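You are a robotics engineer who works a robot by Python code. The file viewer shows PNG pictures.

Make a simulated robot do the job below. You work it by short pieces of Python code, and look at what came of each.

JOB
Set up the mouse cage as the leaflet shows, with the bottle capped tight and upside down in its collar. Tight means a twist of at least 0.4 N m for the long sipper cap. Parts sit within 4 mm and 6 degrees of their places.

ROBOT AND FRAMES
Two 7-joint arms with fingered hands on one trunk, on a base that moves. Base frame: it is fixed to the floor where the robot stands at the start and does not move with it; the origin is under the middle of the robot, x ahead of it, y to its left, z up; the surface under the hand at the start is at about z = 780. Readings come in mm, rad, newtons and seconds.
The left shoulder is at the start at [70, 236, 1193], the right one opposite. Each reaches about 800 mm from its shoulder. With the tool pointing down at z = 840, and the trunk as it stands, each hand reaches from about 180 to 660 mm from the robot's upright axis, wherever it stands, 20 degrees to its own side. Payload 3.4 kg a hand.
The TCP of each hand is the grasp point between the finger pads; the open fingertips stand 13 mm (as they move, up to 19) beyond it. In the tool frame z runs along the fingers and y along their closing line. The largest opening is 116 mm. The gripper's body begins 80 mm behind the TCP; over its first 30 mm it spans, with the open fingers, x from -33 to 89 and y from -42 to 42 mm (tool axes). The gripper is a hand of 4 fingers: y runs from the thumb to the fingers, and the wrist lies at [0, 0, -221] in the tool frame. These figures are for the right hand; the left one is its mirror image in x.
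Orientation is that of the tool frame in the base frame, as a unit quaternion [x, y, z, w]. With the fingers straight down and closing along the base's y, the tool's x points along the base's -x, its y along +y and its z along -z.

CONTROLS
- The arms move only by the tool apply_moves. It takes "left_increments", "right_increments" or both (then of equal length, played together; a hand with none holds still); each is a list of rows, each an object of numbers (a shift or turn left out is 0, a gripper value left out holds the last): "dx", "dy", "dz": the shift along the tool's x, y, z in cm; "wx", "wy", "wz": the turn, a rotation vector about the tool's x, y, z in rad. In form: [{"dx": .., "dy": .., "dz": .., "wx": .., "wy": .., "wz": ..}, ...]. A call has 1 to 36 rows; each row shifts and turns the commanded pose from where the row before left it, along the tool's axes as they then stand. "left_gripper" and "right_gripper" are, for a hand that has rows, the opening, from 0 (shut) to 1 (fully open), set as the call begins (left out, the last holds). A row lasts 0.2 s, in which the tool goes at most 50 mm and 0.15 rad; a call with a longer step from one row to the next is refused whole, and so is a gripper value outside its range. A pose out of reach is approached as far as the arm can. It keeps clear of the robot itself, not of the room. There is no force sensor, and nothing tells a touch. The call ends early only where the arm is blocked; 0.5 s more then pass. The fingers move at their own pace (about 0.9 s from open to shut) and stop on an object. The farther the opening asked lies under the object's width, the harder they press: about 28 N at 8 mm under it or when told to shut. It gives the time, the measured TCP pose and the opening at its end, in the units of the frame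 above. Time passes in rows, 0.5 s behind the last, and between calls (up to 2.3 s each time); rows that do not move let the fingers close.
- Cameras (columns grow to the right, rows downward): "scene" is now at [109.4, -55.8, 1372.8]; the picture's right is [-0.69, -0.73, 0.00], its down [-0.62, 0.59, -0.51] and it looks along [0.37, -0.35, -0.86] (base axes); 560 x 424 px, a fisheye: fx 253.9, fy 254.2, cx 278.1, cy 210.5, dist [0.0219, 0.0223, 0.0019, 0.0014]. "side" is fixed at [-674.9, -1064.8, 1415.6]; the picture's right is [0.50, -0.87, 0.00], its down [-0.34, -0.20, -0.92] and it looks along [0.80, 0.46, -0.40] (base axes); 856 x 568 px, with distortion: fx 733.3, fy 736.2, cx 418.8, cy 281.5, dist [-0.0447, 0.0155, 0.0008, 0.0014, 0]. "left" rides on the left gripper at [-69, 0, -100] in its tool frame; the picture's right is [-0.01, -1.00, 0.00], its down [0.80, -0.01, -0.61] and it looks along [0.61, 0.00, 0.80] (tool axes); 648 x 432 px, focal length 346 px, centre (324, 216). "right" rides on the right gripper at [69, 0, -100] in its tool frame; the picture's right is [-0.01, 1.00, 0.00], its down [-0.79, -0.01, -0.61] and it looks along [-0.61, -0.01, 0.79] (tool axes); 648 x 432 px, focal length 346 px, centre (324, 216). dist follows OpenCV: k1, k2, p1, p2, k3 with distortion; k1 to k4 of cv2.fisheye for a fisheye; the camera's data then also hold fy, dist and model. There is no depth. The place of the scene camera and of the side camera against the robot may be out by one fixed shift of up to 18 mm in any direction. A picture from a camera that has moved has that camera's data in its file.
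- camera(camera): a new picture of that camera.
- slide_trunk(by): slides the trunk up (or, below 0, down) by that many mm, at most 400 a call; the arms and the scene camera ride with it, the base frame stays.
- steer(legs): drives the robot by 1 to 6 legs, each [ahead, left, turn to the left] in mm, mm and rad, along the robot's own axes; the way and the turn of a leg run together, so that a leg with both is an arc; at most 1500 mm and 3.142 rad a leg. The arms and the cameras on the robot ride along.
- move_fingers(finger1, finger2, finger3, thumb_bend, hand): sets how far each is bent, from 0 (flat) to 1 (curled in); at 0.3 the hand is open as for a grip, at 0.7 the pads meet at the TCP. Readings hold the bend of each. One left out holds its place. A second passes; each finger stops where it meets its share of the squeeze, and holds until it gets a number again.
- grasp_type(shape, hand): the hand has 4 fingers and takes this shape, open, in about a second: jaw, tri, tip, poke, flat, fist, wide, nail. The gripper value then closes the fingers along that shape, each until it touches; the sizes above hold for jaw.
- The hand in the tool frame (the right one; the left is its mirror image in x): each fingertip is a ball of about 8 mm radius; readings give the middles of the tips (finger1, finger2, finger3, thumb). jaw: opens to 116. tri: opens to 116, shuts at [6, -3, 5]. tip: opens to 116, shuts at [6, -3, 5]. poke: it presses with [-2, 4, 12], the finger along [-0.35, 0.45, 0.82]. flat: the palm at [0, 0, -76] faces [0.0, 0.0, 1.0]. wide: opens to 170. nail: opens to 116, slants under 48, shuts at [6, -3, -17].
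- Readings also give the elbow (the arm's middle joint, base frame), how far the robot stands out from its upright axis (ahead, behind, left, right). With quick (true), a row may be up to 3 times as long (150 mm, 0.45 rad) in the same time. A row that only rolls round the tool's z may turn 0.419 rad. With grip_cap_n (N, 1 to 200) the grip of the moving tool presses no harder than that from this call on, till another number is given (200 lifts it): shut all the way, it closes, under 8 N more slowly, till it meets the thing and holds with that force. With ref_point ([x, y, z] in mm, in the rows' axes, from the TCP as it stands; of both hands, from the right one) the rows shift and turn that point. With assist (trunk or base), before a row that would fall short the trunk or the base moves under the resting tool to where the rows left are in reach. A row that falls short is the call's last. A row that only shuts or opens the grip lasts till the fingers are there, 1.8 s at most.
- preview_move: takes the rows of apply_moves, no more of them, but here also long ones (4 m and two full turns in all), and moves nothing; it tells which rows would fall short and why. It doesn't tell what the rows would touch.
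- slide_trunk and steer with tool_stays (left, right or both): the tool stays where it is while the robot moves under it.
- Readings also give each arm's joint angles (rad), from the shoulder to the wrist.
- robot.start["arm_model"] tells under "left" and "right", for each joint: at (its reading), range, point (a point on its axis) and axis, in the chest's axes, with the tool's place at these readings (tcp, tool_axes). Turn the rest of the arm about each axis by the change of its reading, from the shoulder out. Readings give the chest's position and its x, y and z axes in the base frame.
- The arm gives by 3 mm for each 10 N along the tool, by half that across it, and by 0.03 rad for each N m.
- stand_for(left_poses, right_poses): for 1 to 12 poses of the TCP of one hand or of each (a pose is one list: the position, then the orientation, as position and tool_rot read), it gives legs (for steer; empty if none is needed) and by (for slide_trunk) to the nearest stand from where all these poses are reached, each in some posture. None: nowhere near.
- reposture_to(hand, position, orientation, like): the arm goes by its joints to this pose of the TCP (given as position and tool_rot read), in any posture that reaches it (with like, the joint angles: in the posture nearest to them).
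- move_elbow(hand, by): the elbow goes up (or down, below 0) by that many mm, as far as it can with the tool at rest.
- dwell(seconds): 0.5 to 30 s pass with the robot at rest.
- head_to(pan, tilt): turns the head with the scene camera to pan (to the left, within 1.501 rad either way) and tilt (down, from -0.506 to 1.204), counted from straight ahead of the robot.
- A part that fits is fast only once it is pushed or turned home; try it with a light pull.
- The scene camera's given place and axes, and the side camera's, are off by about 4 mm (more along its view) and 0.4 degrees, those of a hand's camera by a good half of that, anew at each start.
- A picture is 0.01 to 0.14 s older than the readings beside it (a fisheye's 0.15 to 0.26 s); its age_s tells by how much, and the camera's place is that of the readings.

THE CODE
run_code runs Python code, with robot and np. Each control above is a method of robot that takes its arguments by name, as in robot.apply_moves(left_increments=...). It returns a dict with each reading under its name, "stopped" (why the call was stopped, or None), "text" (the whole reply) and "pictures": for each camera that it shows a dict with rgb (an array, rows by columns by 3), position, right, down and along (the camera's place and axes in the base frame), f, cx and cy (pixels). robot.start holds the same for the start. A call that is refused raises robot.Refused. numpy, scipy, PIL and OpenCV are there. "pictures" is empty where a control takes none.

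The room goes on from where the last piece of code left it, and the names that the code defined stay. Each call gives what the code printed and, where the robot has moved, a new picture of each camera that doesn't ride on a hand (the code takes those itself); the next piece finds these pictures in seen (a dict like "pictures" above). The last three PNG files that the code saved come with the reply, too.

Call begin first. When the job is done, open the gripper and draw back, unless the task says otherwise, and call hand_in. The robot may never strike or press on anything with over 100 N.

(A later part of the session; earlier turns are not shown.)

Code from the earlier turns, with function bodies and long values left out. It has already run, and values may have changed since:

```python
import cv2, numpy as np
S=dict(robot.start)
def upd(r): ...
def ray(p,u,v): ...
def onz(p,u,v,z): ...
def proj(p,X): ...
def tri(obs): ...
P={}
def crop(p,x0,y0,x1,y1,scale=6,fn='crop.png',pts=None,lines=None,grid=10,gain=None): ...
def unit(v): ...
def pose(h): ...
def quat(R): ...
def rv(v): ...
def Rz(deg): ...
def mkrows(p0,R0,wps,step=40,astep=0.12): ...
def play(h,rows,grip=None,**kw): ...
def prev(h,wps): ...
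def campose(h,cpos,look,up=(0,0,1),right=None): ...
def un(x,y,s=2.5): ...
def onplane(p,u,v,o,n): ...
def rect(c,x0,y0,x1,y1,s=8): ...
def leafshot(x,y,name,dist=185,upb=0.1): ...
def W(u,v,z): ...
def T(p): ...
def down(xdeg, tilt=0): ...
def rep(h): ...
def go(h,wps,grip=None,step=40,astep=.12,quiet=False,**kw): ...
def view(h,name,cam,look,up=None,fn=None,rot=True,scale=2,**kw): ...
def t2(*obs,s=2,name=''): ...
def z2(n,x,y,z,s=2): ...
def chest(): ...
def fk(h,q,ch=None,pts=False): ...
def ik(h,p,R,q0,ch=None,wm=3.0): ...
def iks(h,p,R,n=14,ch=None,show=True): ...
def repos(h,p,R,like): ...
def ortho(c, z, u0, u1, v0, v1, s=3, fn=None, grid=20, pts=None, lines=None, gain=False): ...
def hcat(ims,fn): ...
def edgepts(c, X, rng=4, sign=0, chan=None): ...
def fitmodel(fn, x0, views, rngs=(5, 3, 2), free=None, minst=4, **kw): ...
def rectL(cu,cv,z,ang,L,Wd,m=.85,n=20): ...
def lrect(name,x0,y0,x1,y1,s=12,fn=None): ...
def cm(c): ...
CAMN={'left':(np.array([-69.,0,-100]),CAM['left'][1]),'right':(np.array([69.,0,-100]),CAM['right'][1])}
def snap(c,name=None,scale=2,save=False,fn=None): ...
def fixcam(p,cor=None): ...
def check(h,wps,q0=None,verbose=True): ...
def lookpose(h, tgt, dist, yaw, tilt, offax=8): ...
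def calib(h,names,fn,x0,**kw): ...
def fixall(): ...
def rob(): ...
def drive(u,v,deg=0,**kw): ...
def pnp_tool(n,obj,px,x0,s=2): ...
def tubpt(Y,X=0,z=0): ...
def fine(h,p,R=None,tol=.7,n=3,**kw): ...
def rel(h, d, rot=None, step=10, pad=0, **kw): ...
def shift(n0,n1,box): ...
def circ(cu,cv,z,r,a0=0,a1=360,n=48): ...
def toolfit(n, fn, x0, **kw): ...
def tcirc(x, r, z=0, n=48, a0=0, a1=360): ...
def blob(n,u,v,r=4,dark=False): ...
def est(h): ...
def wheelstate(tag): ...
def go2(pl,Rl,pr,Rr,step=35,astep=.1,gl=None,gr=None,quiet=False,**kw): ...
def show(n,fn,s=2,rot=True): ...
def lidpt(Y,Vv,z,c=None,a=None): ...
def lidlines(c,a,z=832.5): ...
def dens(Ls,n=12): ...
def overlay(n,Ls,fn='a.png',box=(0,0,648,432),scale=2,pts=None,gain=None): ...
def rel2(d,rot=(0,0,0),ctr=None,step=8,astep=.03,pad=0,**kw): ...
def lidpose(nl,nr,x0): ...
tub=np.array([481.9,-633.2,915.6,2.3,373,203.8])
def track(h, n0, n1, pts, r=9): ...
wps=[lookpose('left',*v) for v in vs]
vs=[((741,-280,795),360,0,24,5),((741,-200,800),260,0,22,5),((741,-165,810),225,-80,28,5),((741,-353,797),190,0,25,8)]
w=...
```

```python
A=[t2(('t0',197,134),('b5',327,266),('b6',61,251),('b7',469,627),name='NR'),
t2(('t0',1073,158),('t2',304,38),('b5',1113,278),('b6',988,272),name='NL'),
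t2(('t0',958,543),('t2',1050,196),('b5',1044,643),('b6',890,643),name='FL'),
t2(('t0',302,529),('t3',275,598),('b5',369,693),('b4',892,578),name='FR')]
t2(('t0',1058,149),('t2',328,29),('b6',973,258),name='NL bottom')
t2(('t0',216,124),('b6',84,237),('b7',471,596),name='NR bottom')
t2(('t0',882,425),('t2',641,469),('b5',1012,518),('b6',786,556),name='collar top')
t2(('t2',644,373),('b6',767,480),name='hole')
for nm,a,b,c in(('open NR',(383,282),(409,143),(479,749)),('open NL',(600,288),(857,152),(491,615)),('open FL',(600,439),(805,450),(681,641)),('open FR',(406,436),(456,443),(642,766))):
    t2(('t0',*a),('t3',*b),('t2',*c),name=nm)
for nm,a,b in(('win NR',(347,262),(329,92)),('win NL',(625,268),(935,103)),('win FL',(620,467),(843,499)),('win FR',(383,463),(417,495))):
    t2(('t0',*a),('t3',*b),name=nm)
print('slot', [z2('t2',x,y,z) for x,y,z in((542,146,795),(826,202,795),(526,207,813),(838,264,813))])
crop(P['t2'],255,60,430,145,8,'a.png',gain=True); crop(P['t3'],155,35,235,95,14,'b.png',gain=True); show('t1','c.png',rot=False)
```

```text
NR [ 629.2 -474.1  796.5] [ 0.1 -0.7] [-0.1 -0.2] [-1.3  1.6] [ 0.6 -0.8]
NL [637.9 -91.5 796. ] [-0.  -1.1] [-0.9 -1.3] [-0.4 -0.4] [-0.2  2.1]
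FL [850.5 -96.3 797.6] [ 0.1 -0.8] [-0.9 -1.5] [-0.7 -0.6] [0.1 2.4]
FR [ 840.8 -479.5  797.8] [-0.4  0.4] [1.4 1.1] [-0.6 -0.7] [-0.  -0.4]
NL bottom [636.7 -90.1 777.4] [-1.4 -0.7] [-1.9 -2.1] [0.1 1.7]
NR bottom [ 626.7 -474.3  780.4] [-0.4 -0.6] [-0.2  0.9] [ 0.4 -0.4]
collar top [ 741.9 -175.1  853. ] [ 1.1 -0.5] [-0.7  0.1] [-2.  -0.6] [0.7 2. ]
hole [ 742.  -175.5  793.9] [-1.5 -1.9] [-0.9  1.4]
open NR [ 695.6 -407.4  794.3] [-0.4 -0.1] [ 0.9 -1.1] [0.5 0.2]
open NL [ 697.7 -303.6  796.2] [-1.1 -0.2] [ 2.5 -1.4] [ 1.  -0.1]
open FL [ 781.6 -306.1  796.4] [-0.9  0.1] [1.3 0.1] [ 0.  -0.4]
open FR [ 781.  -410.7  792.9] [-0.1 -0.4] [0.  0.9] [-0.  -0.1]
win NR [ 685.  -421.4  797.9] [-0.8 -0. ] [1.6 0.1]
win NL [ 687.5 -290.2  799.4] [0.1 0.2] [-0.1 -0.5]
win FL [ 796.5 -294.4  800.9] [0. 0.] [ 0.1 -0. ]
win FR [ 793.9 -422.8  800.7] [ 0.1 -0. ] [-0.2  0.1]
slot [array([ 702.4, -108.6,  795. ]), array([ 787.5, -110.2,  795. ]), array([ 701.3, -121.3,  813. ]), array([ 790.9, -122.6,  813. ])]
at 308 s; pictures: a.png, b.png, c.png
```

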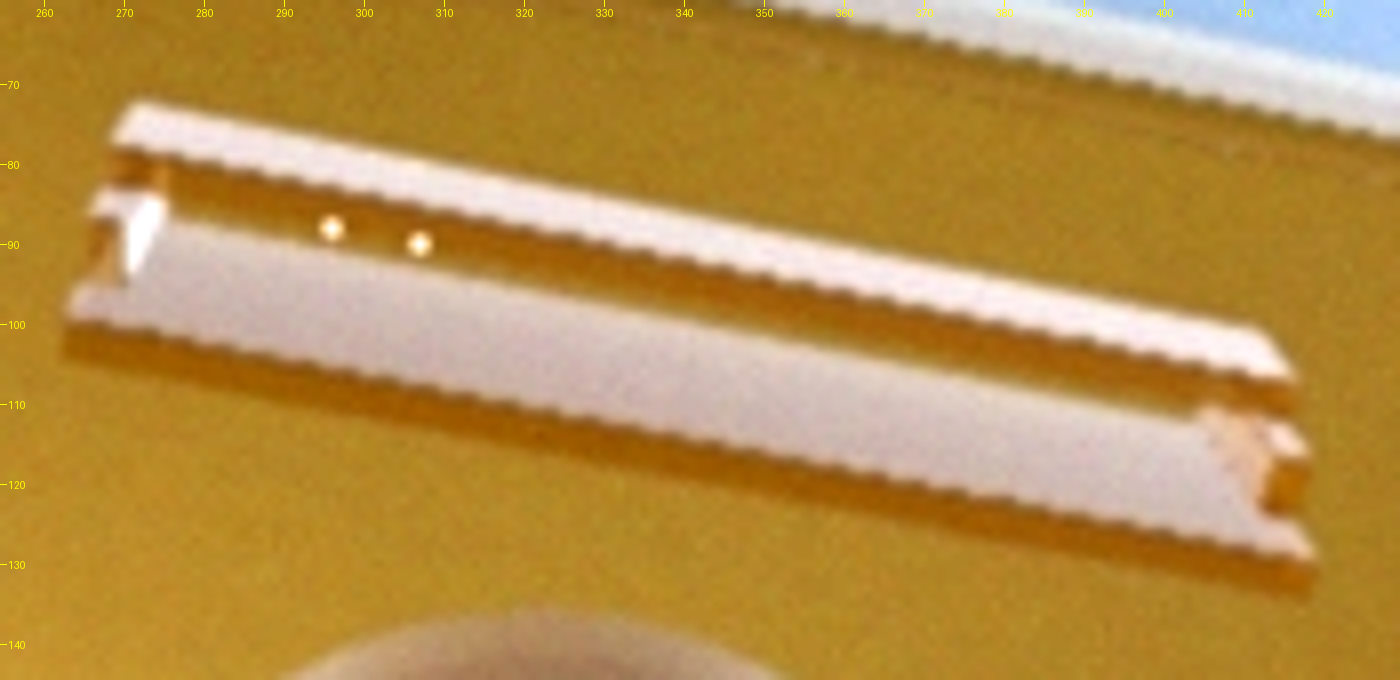

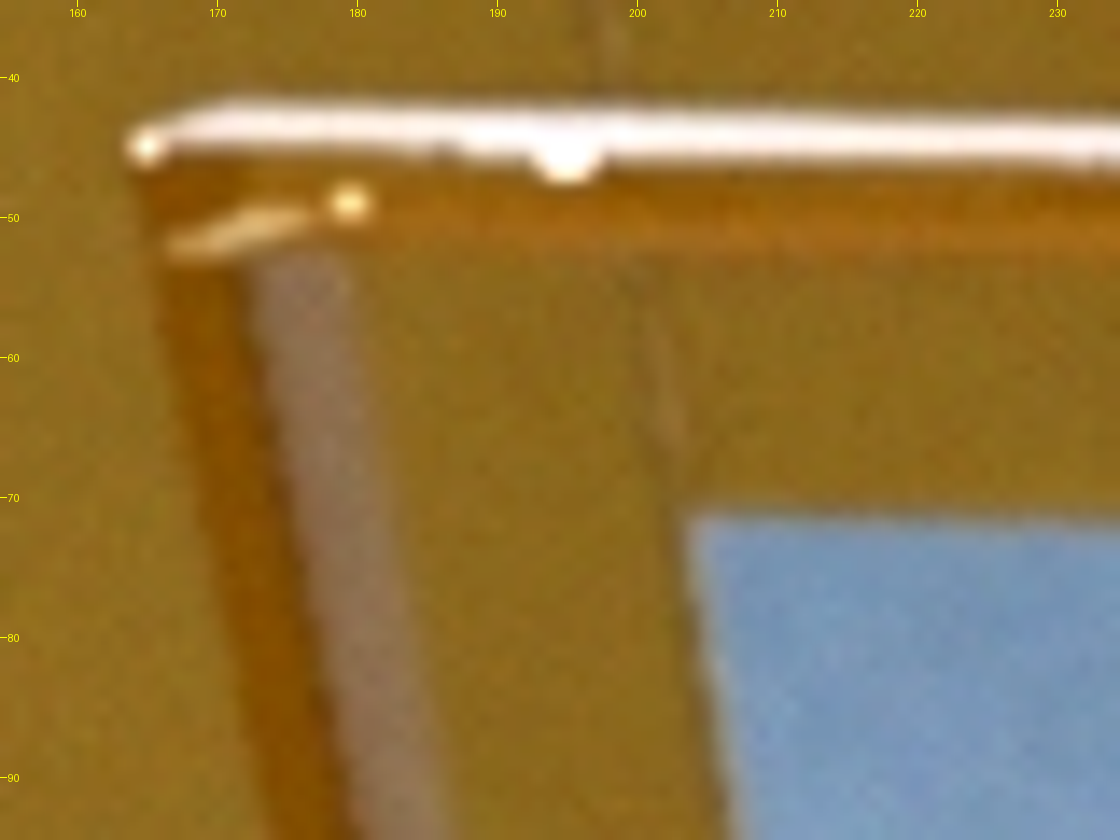

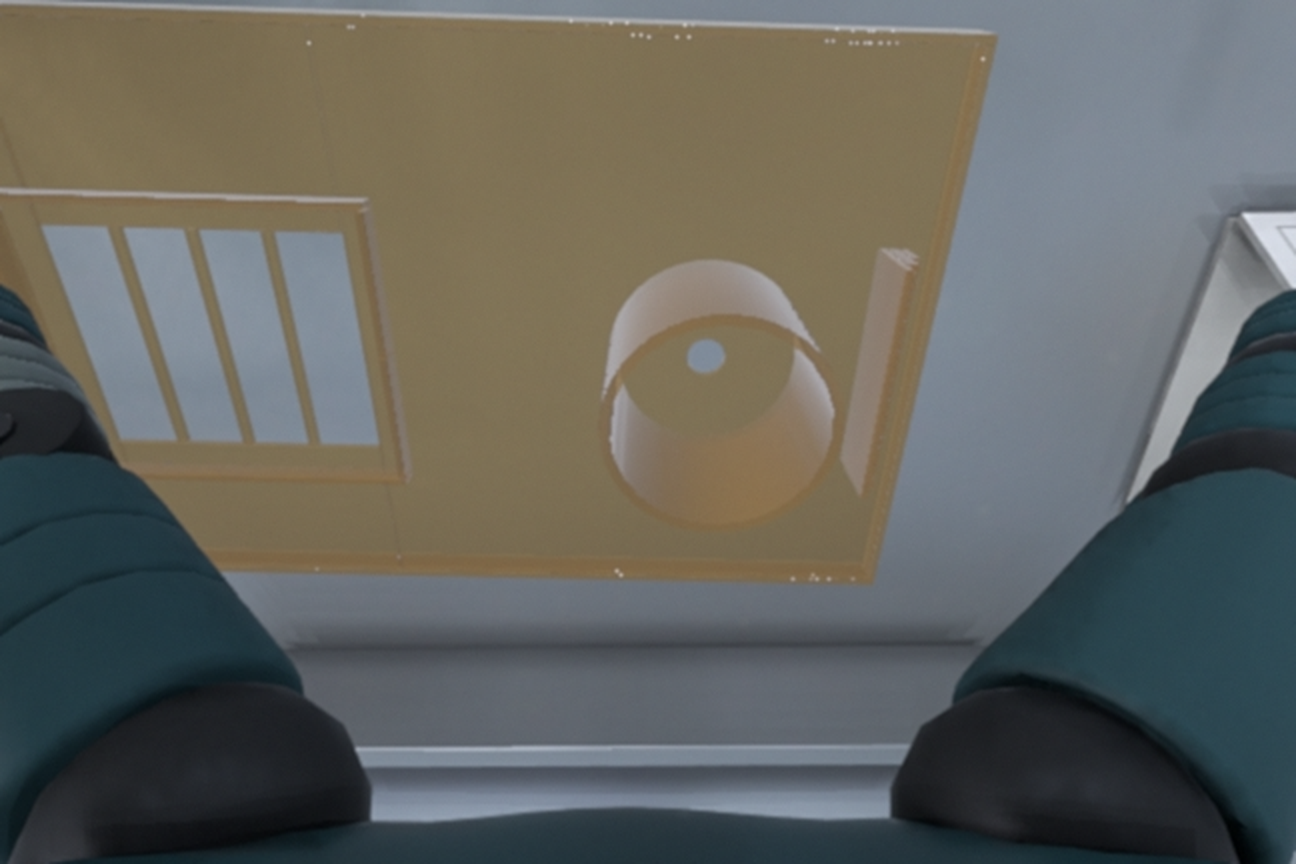

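```python
upd(robot.grasp_type(shape='jaw',hand='left'))
Rt=down(-1.4); CO=np.array([742.1,-175.3])
go('left',(W(*CO,900),Rt),grip=0.8); snap('left','t4')
overlay('t4',[circ(*CO,853,34),circ(*CO,853,31)],'a.png')
go('left',(W(*CO,838),Rt),step=15); fine('left',W(*CO,838),Rt,n=2)
snap('left','t5'); overlay('t5',[circ(*CO,853,34),circ(*CO,853,31)],'b.png')
```

```text
err [-2.   0.9 -0.9] [-0.13  0.1   0.15] left T [ 740.1 -174.4  899.1] x [ 1.    -0.022 -0.002] z [-0.002 -0.002 -1.   ] gap 94.3 q [ 1.56  0.53 -1.8   1.07  1.68 -1.35 -1.06] elb [ 471.  -45. 1183.]
err [ 1.5 -1.8  0.8] [-0.1  -0.13 -0.08] left T [ 743.6 -177.1  838.8] x [ 1.    -0.026  0.002] z [ 0.002 -0.002 -1.   ] gap 94.4 q [ 1.46  0.46 -1.86  0.96  1.69 -1.24 -1.1 ] elb [ 476.  -63. 1157.]
fine err [0.1 0.2 0.1] [ 0.26 -0.19 -0.08]
at 314 s; pictures: scene, side, a.png, b.png
```

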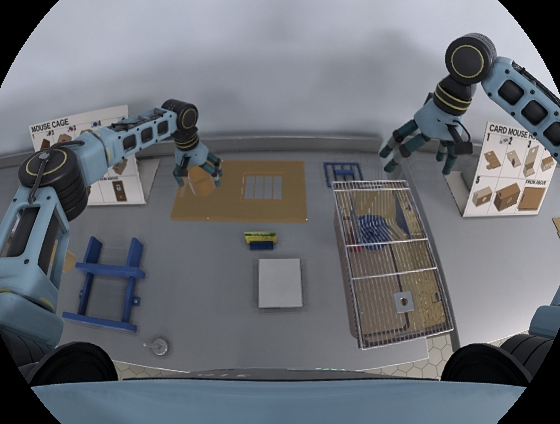

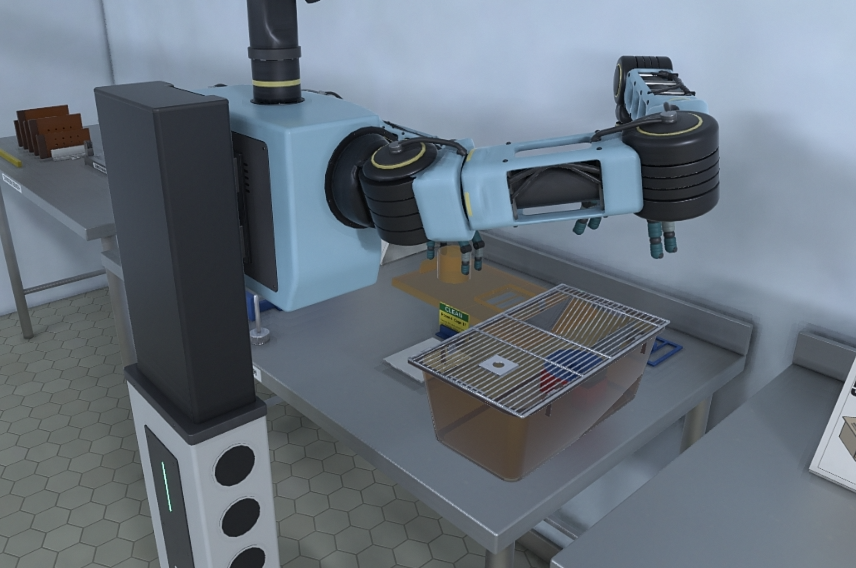

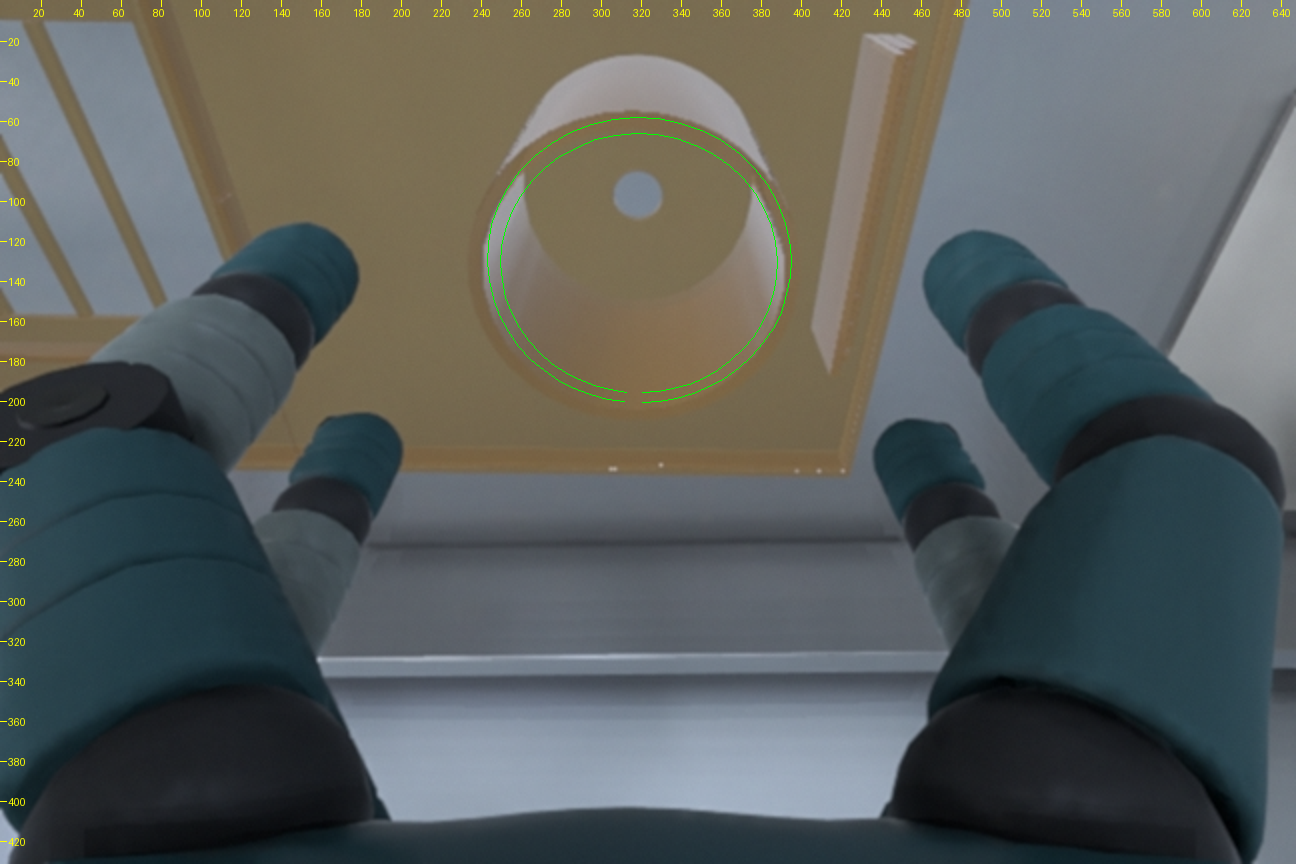

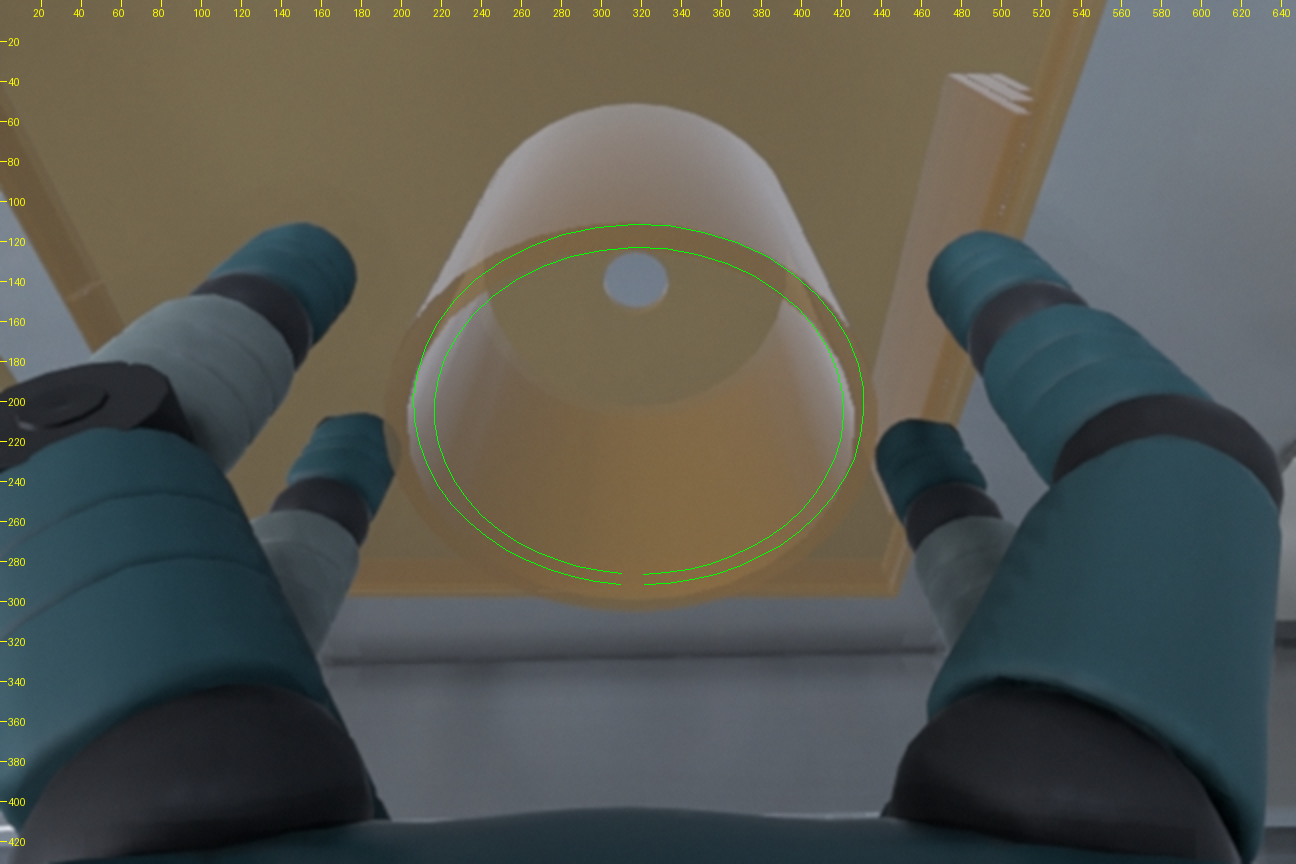

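```python
rel('left',(0.3,-0.9,0),pad=1)
upd(robot.apply_moves(left_increments=[dict(dx=0)],left_gripper=0.2,grip_cap_n=200)); rep('left'); print(S['left_fingertips'])
snap('left','t6')
rel('left',(0,0,25),step=5); rep('left'); print(S['left_fingertips'])
snap('left','t7',fn='a.png'); snap('scene','s4'); crop(P['s4'],160,130,330,240,7,'b.png')
print(blob('t6',317,139,18),blob('t7',317,139,22))
```

```text
rel [ 0.3 -0.9  0. ] -> [ 0.5 -0.6  1.4] at [ 742.7 -175.7  839.5] rot [0.1  0.13 0.11] gap 90.7
left T [ 743.8 -174.7  838.6] x [ 1.    -0.024  0.005] z [ 0.005  0.007 -1.   ] gap 81.0 q [ 1.47  0.47 -1.86  0.96  1.68 -1.24 -1.09] elb [ 476.  -62. 1155.]
[[-19.2, 43.9, 5.9], [18.7, 43.4, 5.7], [19.3, -47.3, 4.8], [-18.8, -48.4, 4.6]]
rel [ 0  0 25] -> [-0.2 -0.2 24.6] at [ 743.7 -174.8  863.2] rot [-0.5   0.27 -0.23] gap 81.0
left T [ 743.7 -174.8  863.2] x [ 1.    -0.028  0.   ] z [ 0.    -0.002 -1.   ] gap 81.0 q [ 1.51  0.5  -1.84  1.02  1.68 -1.28 -1.08] elb [ 469.  -52. 1165.]
[[-19.2, 43.9, 5.9], [18.7, 43.4, 5.7], [19.3, -47.3, 4.8], [-18.8, -48.4, 4.6]]
(np.float64(307.3342211344659), np.float64(138.626115750072)) (np.float64(305.42205957883925), np.float64(137.84499657592877))
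at 317 s; pictures: scene, side, a.png, b.png
```

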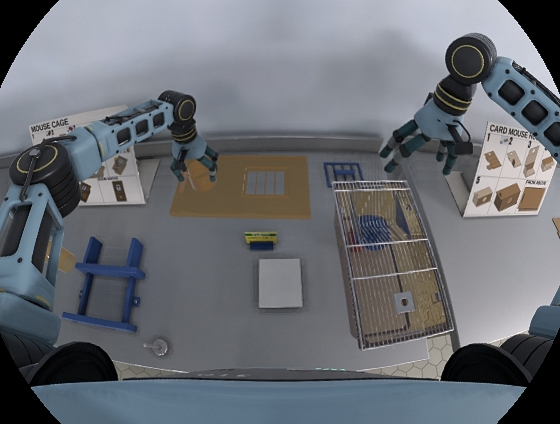

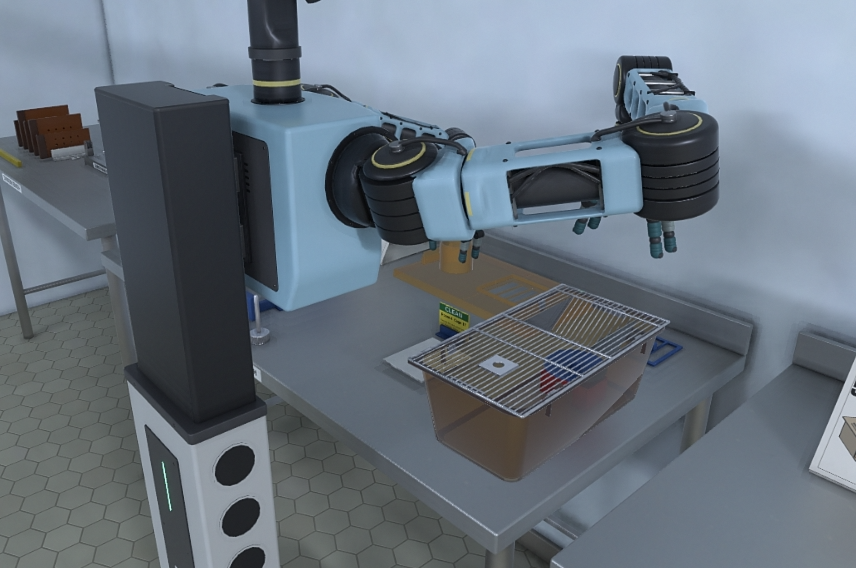

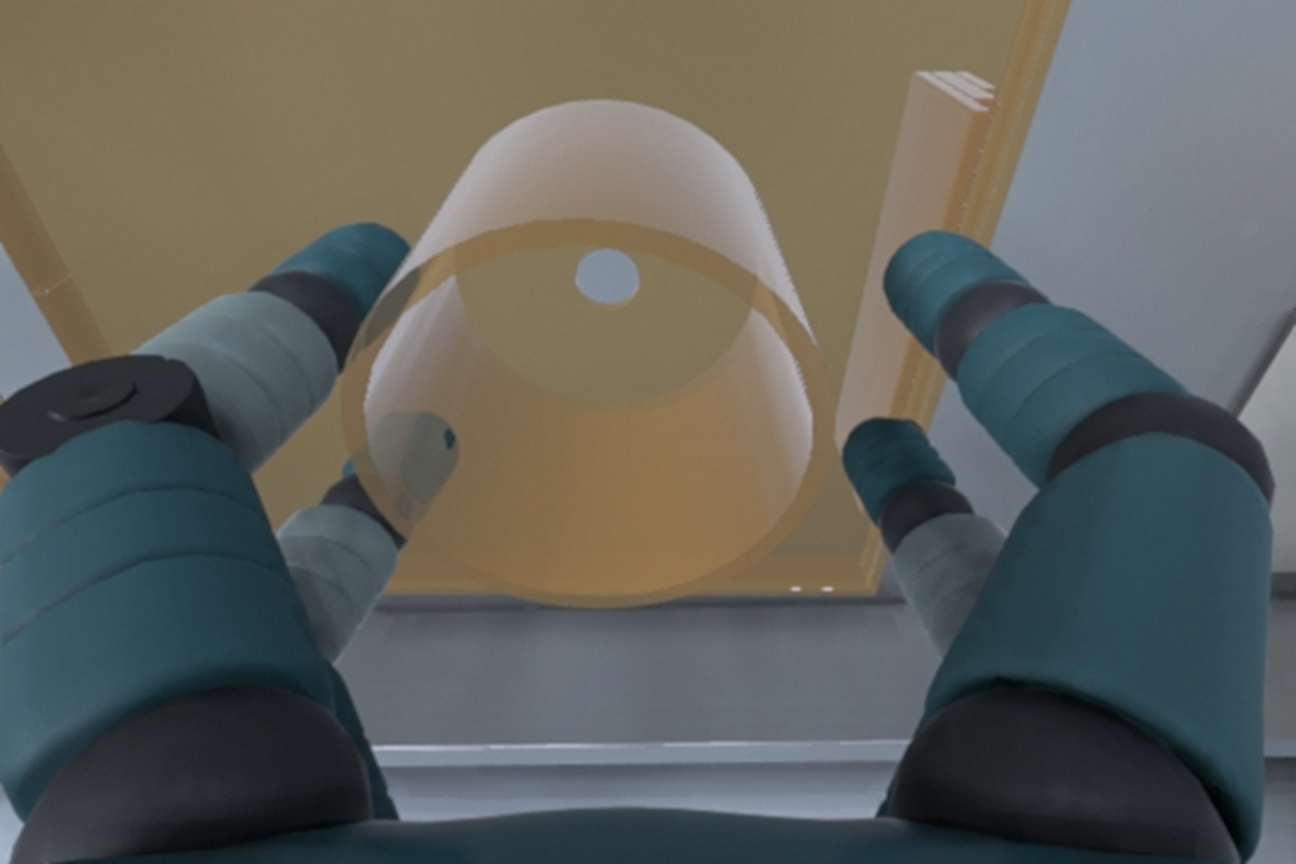

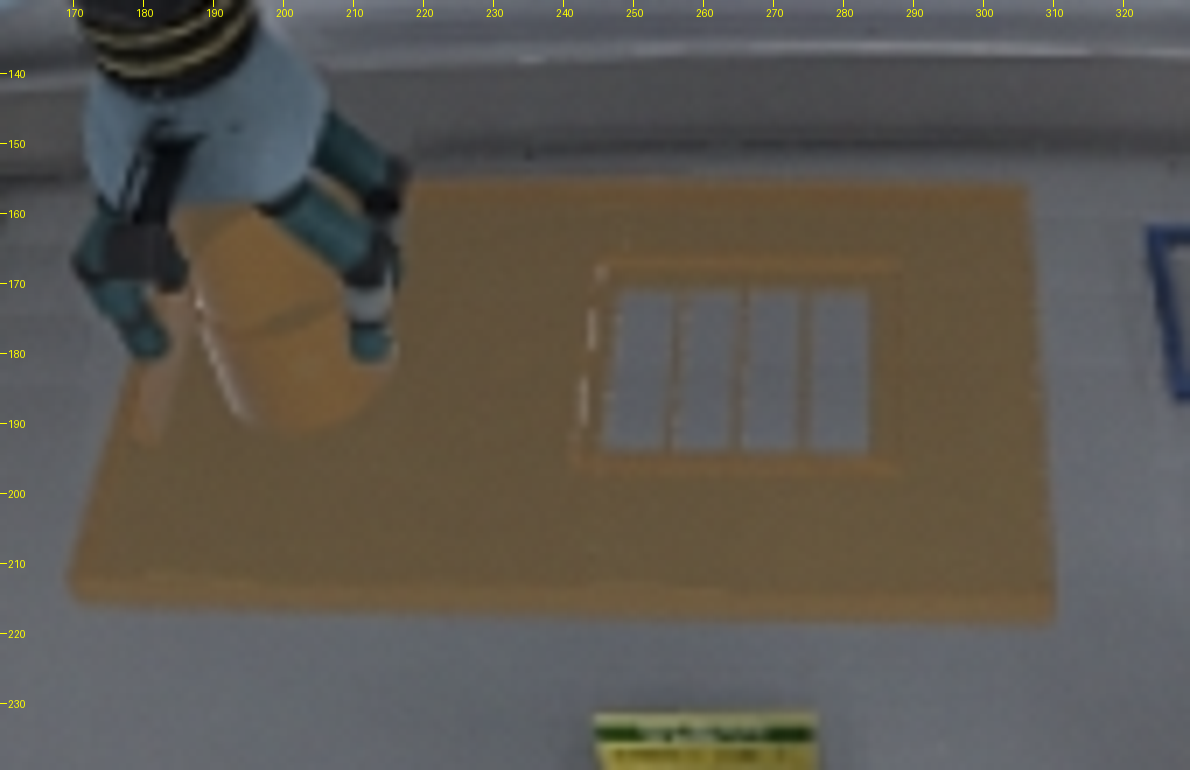

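```python
rel('left',(0,0,-24),step=5,pad=1)
upd(robot.apply_moves(left_increments=[dict(dx=0)],left_gripper=0.85)); rep('left')
rel('left',(0,0,60),step=15); snap('left','t8')
t2(('t4',898,55),('t5',1015,113),('t2',527,200),name='back wall top, near end, collar side')
t2(('t4',863,35),('t5',947,74),('t2',545,172),name='back wall foot')
t2(('t4',829,373),('t2',838,257),('t1',860,494),name='back wall top far end')
crop(P['t5'],450,20,540,80,14,'a.png',gain=True); crop(P['t4'],410,5,480,50,18,'b.png',gain=True); show('t8','c.png',rot=False)
```

```text
rel [  0   0 -24] -> [ -2.3   1.9 -23.6] at [ 741.3 -173.   839.6] rot [ 0.26 -0.19  0.11] gap 81.0
left T [ 743.  -175.   838.4] x [ 1.    -0.026 -0.007] z [-0.007 -0.005 -1.   ] gap 99.5 q [ 1.45  0.47 -1.83  0.95  1.67 -1.25 -1.11] elb [ 474.  -63. 1151.]
rel [ 0  0 60] -> [-1.3  1.  60.1] at [ 741.7 -173.9  898.5] rot [ 0.02 -0.11  0.11] gap 98.9
back wall top, near end, collar side [ 702.8 -116.6  823.3] [-0.2  0.3] [ 0.9 -1.1] [0.3 0.2]
back wall foot [ 703.3 -116.3  791.8] [0.3 0.7] [-0.4 -0.5] [-0.3 -0.1]
back wall top far end [ 788.1 -118.7  820.7] [ 0.6 -0.9] [0.7 0.7] [-0.1  0.1]
at 321 s; pictures: scene, side, a.png, b.png, c.png
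```

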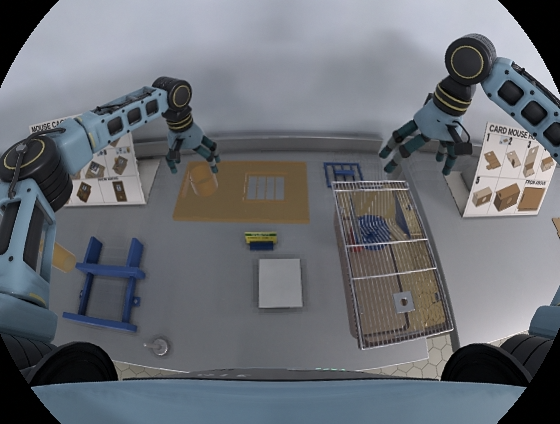

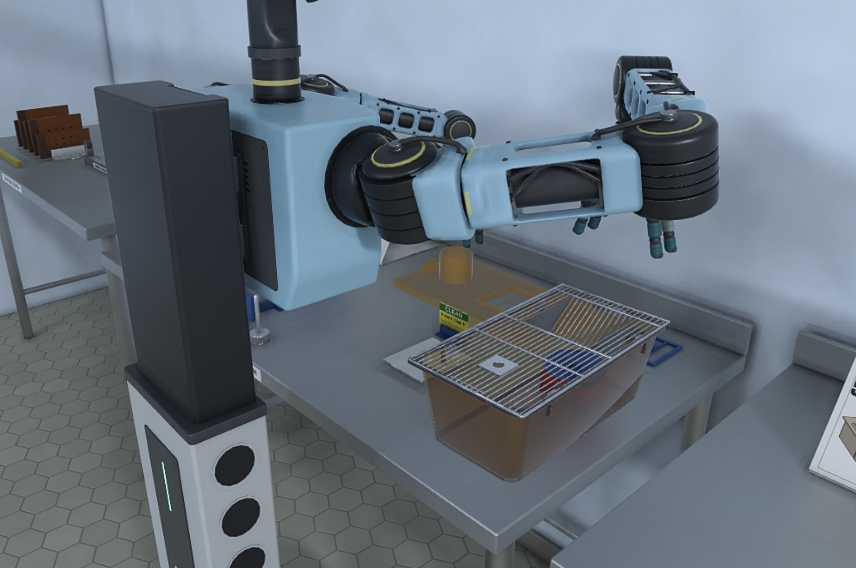

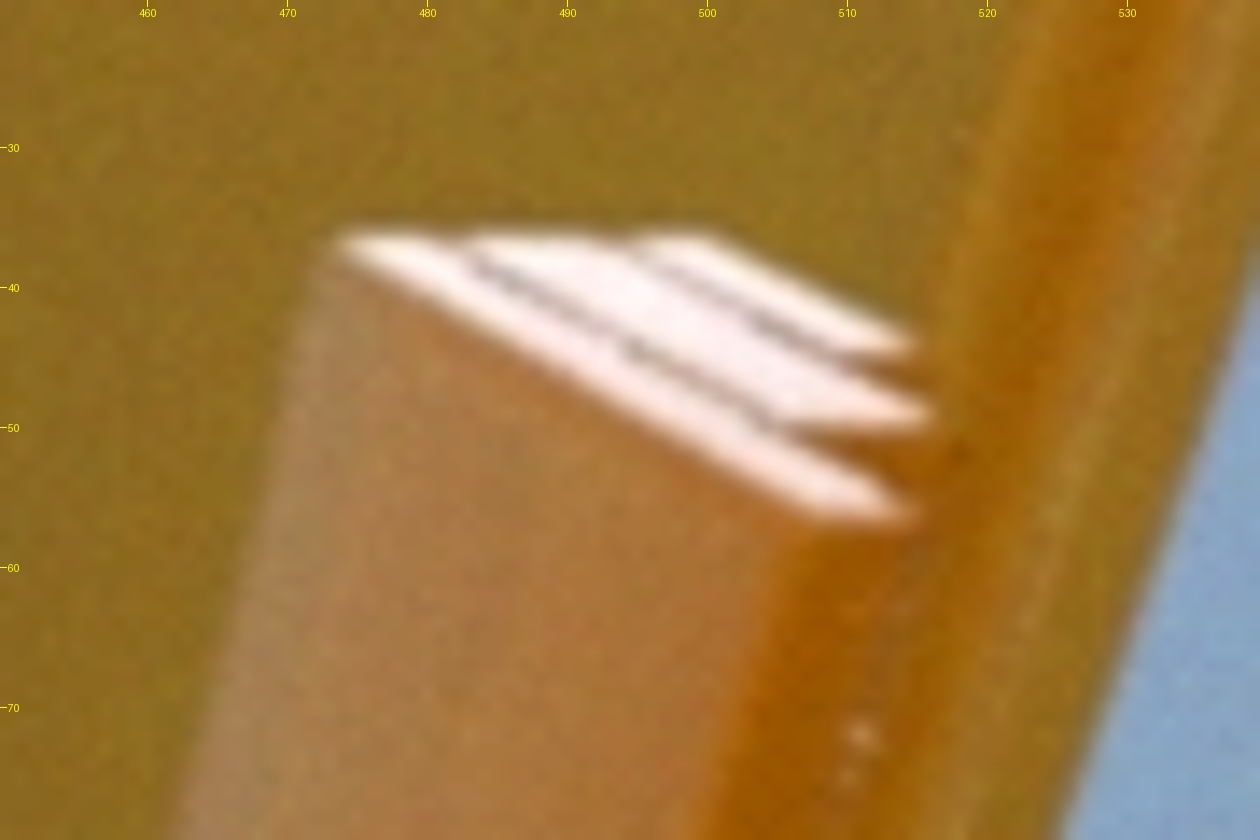

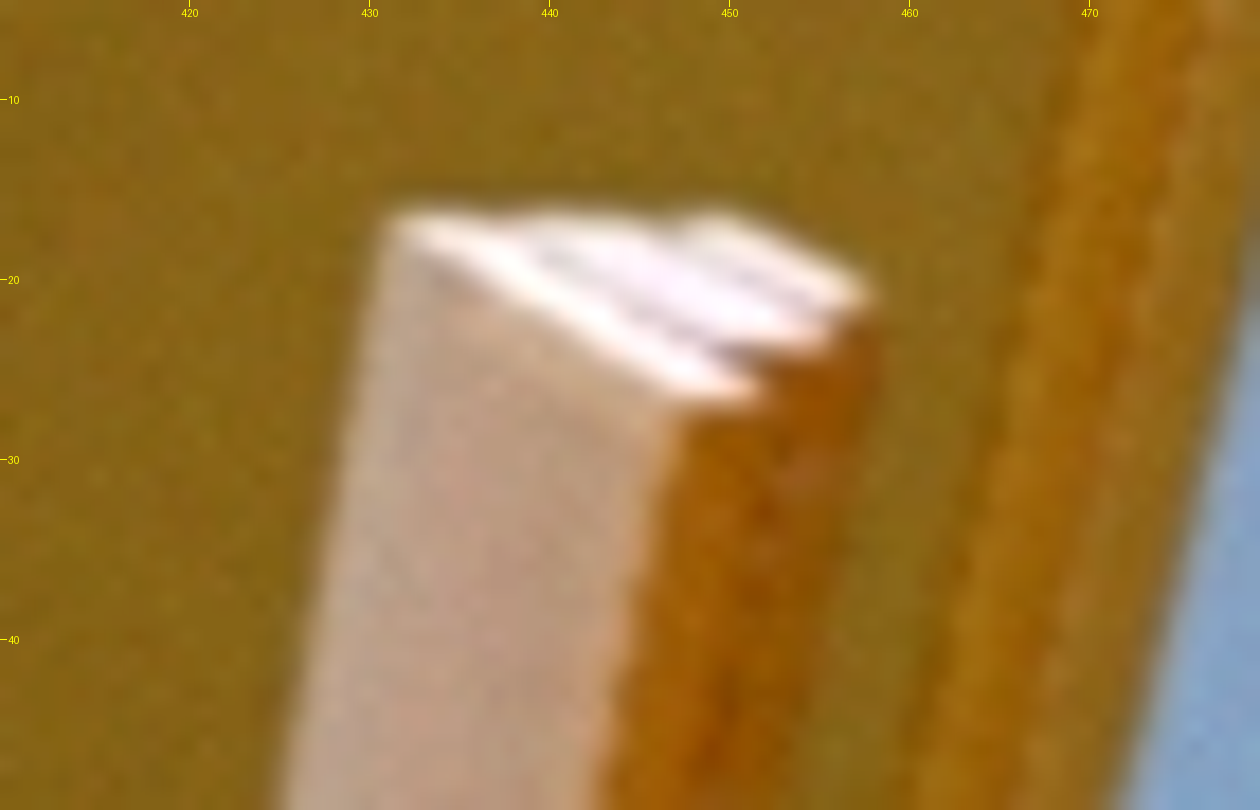

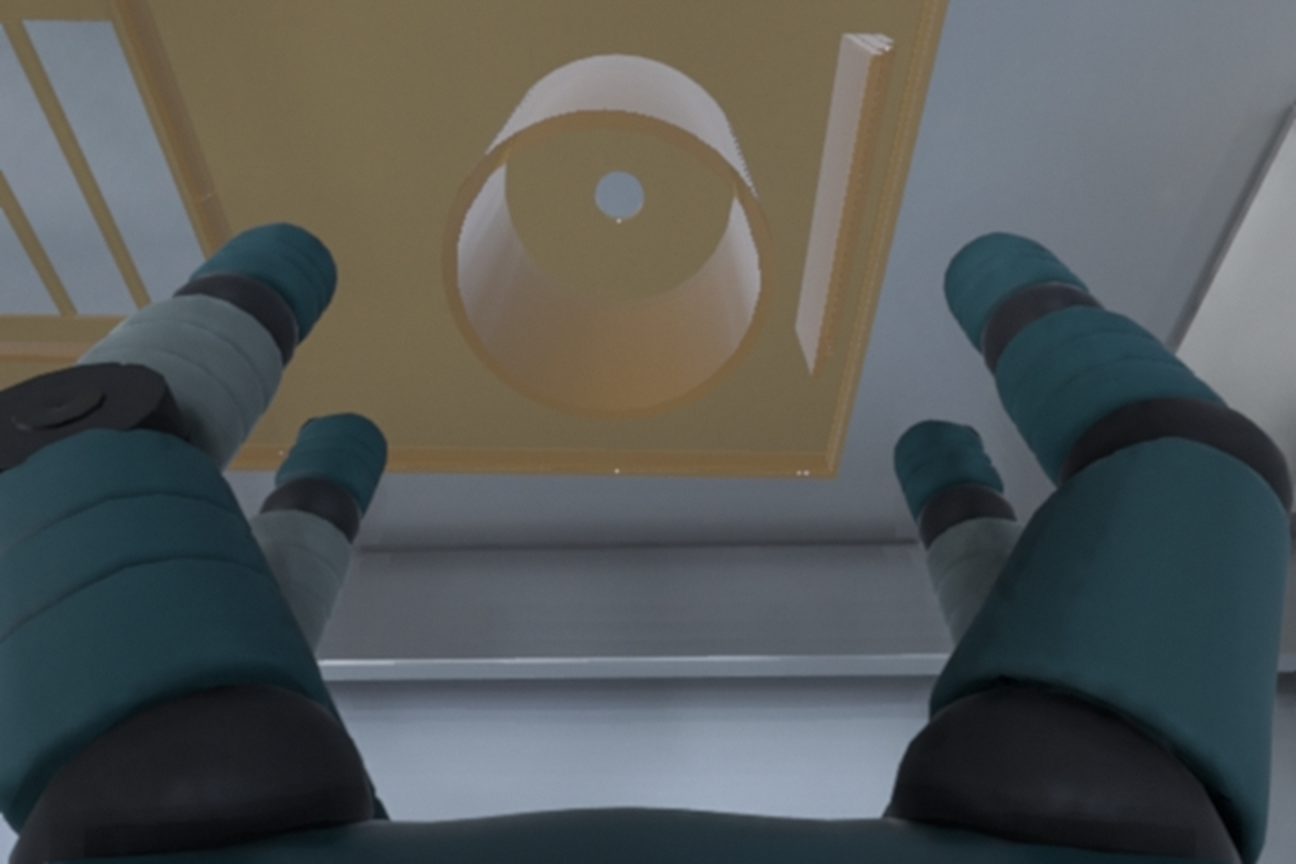

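```python
h=blob('t8',309.5,97,16); print(h); c8=T(onz(P['t8'],*h,795)); print(c8, T(onz(P['t4'],*blob('t4',318.5,96,16),795)),T(onz(P['t5'],*blob('t5',317,139,18),795)))
CO=c8[:2]+[-0.3,0]
go('left',(W(*CO,880),Rt),grip=0.66,step=8)
upd(robot.dwell(seconds=.5))
go('left',(W(*CO,845),Rt),step=10); fine('left',W(*CO,845),Rt,n=2)
snap('left','t9')
upd(robot.apply_moves(left_increments=[dict(dx=0)],left_gripper=0.2,grip_cap_n=200)); rep('left'); print(S['left_fingertips'])
snap('left','t10')
rel('left',(0,0,25),step=5); rep('left'); print(S['left_fingertips'])
snap('left','t11',fn='a.png'); snap('scene','s4'); crop(P['s4'],160,130,330,240,7,'b.png')
print(blob('t9',317,133,18),blob('t10',317,133,18),blob('t11',317,133,22))
```

```text
(np.float64(309.0467072297781), np.float64(97.50411596277738))
[ 742.973 -182.393  795.   ] [ 742.638 -176.308  795.   ] [ 743.113 -176.39   795.   ]
err [ 1.2 -1.8 -0.9] [-0.34 -0.05 -0.08] left T [ 743.9 -184.1  879.1] x [ 1.    -0.026  0.001] z [ 0.001 -0.006 -1.   ] gap 65.0 q [ 1.53  0.49 -1.82  1.03  1.68 -1.32 -1.06] elb [ 474.  -55. 1176.]
err [-0.9 -0.   1.4] [-0.21 -0.15 -0.08] left T [ 741.7 -182.4  846.4] x [ 1.    -0.026  0.003] z [ 0.003 -0.004 -1.   ] gap 76.1 q [ 1.46  0.48 -1.82  0.99  1.65 -1.26 -1.07] elb [ 471.  -62. 1157.]
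fine err [-0.5 -1.8  0.8] [ 0.36 -0.06  0.04]
left T [ 742.3 -183.8  845.3] x [ 1.    -0.026  0.001] z [ 0.001  0.004 -1.   ] gap 55.7 q [ 1.46  0.47 -1.82  0.98  1.65 -1.26 -1.07] elb [ 475.  -63. 1157.]
[[-18.8, 37.4, 4.5], [19.7, 37.5, 4.3], [17.8, -35.2, 4.3], [-19.1, -35.8, 3.6]]
rel [ 0  0 25] -> [-0.6 -0.2 24.1] at [ 741.7 -184.   869.4] rot [0.11 0.02 0.23] gap 55.7
left T [ 741.7 -184.   869.4] x [ 1.    -0.022  0.001] z [ 0.001  0.006 -1.   ] gap 55.7 q [ 1.5   0.49 -1.8   1.03  1.64 -1.31 -1.04] elb [ 473.  -56. 1169.]
[[-18.8, 37.4, 4.5], [19.7, 37.5, 4.3], [17.8, -35.2, 4.3], [-19.1, -35.8, 3.6]]
(np.float64(322.19486039364415), np.float64(132.31798862224548)) (np.float64(318.2654263081092), np.float64(133.23280175109443)) (np.float64(319.5312823370214), np.float64(132.1650083578763))
at 328 s; pictures: scene, side, a.png, b.png
```

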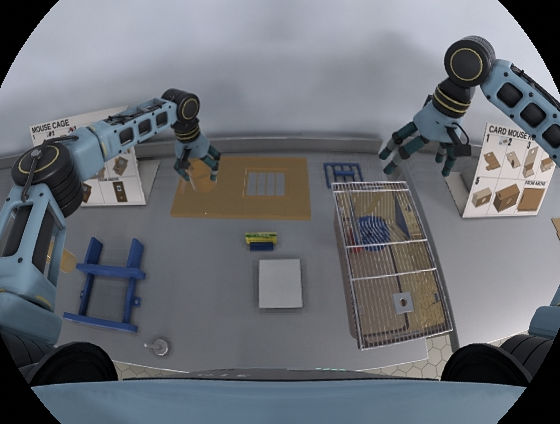

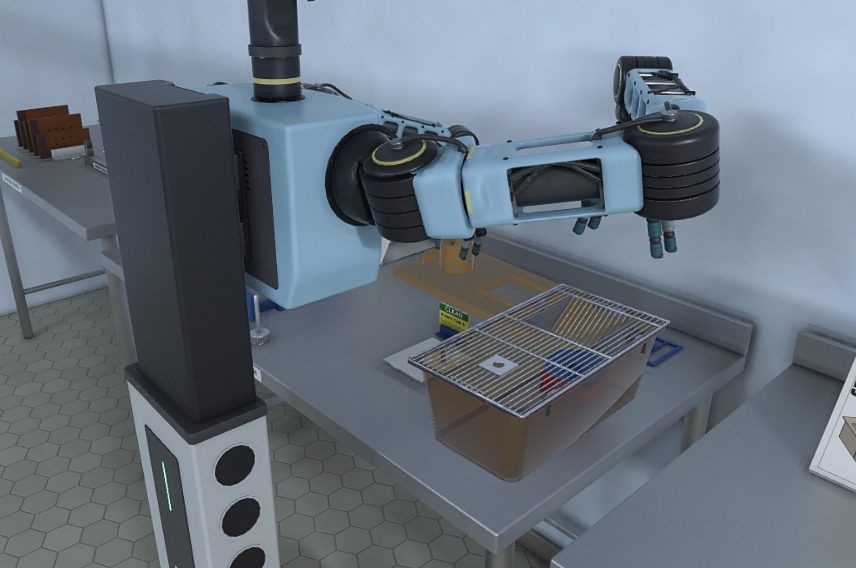

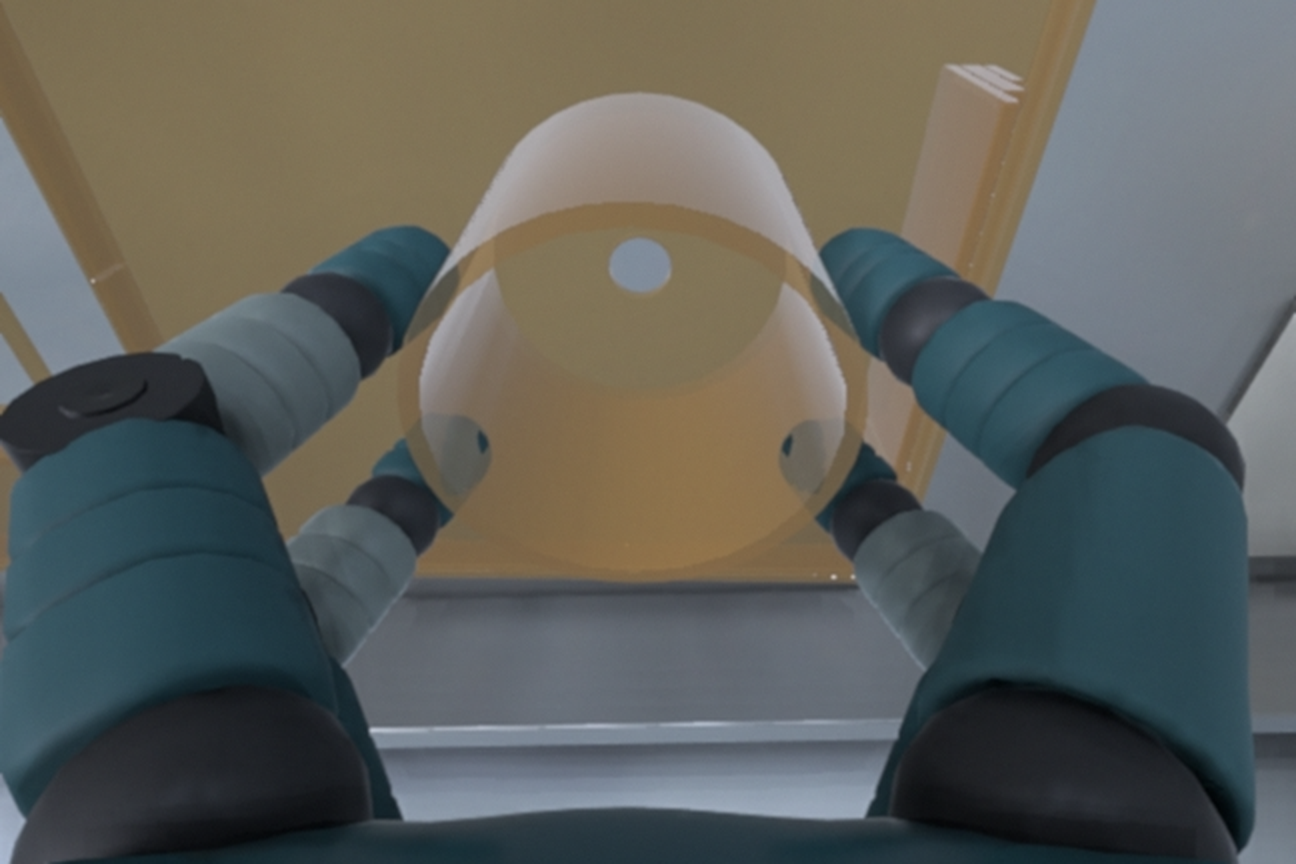

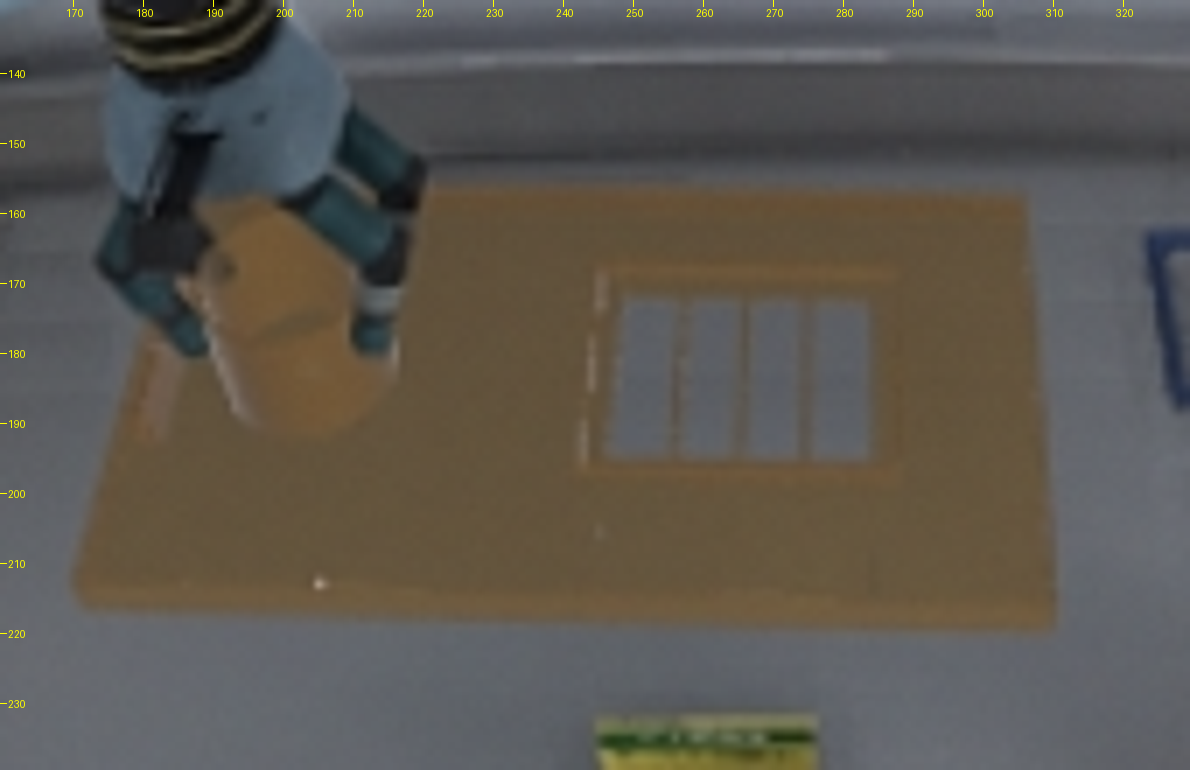

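```python
rel('left',(0,0,160),step=16)
rel('left',(-130,0,0),step=20)
drive(-10,-393)
p,R=pose('left'); print(check('left',[(p,down(92.3))]))
go('left',(p,down(92.3)),astep=.08)
snap('left','t12',fn='a.png'); print(blob('t12',317,133,22))
```

```text
rel [  0   0 160] -> [  1.7   1.7 160.1] at [ 743.5 -182.3 1029.5] rot [0. 0. 0.] gap 55.6
rel [-130    0    0] -> [-130.3   -0.4    0.3] at [ 613.2 -182.7 1029.8] rot [ 0.02 -0.11 -0.  ] gap 55.7
robot [  -5.9 -394.6   -0.9] [515.0, 263.0, 505.0, 526.0]
  chk [ 461. -183. 1028.] [ 1.84  0.91 -1.72  1.82  1.74 -1.59  0.96] m 0.42 e 0.0
(np.float64(0.41352695104231496), np.float64(0.015144651231972353))
err [-2.1  0.9  1. ] [-0.03  0.16  0.03] left T [ 459.2 -181.7 1029.5] x [-0.041  0.999 -0.   ] z [-0.003 -0.001 -1.   ] gap 55.7 q [ 1.91  0.92 -1.81  1.84  1.78 -1.55  0.95] elb [ 246.   43. 1253.]
(np.float64(320.16090175710025), np.float64(132.31241021107306))
at 339 s; pictures: scene, side, a.png
```

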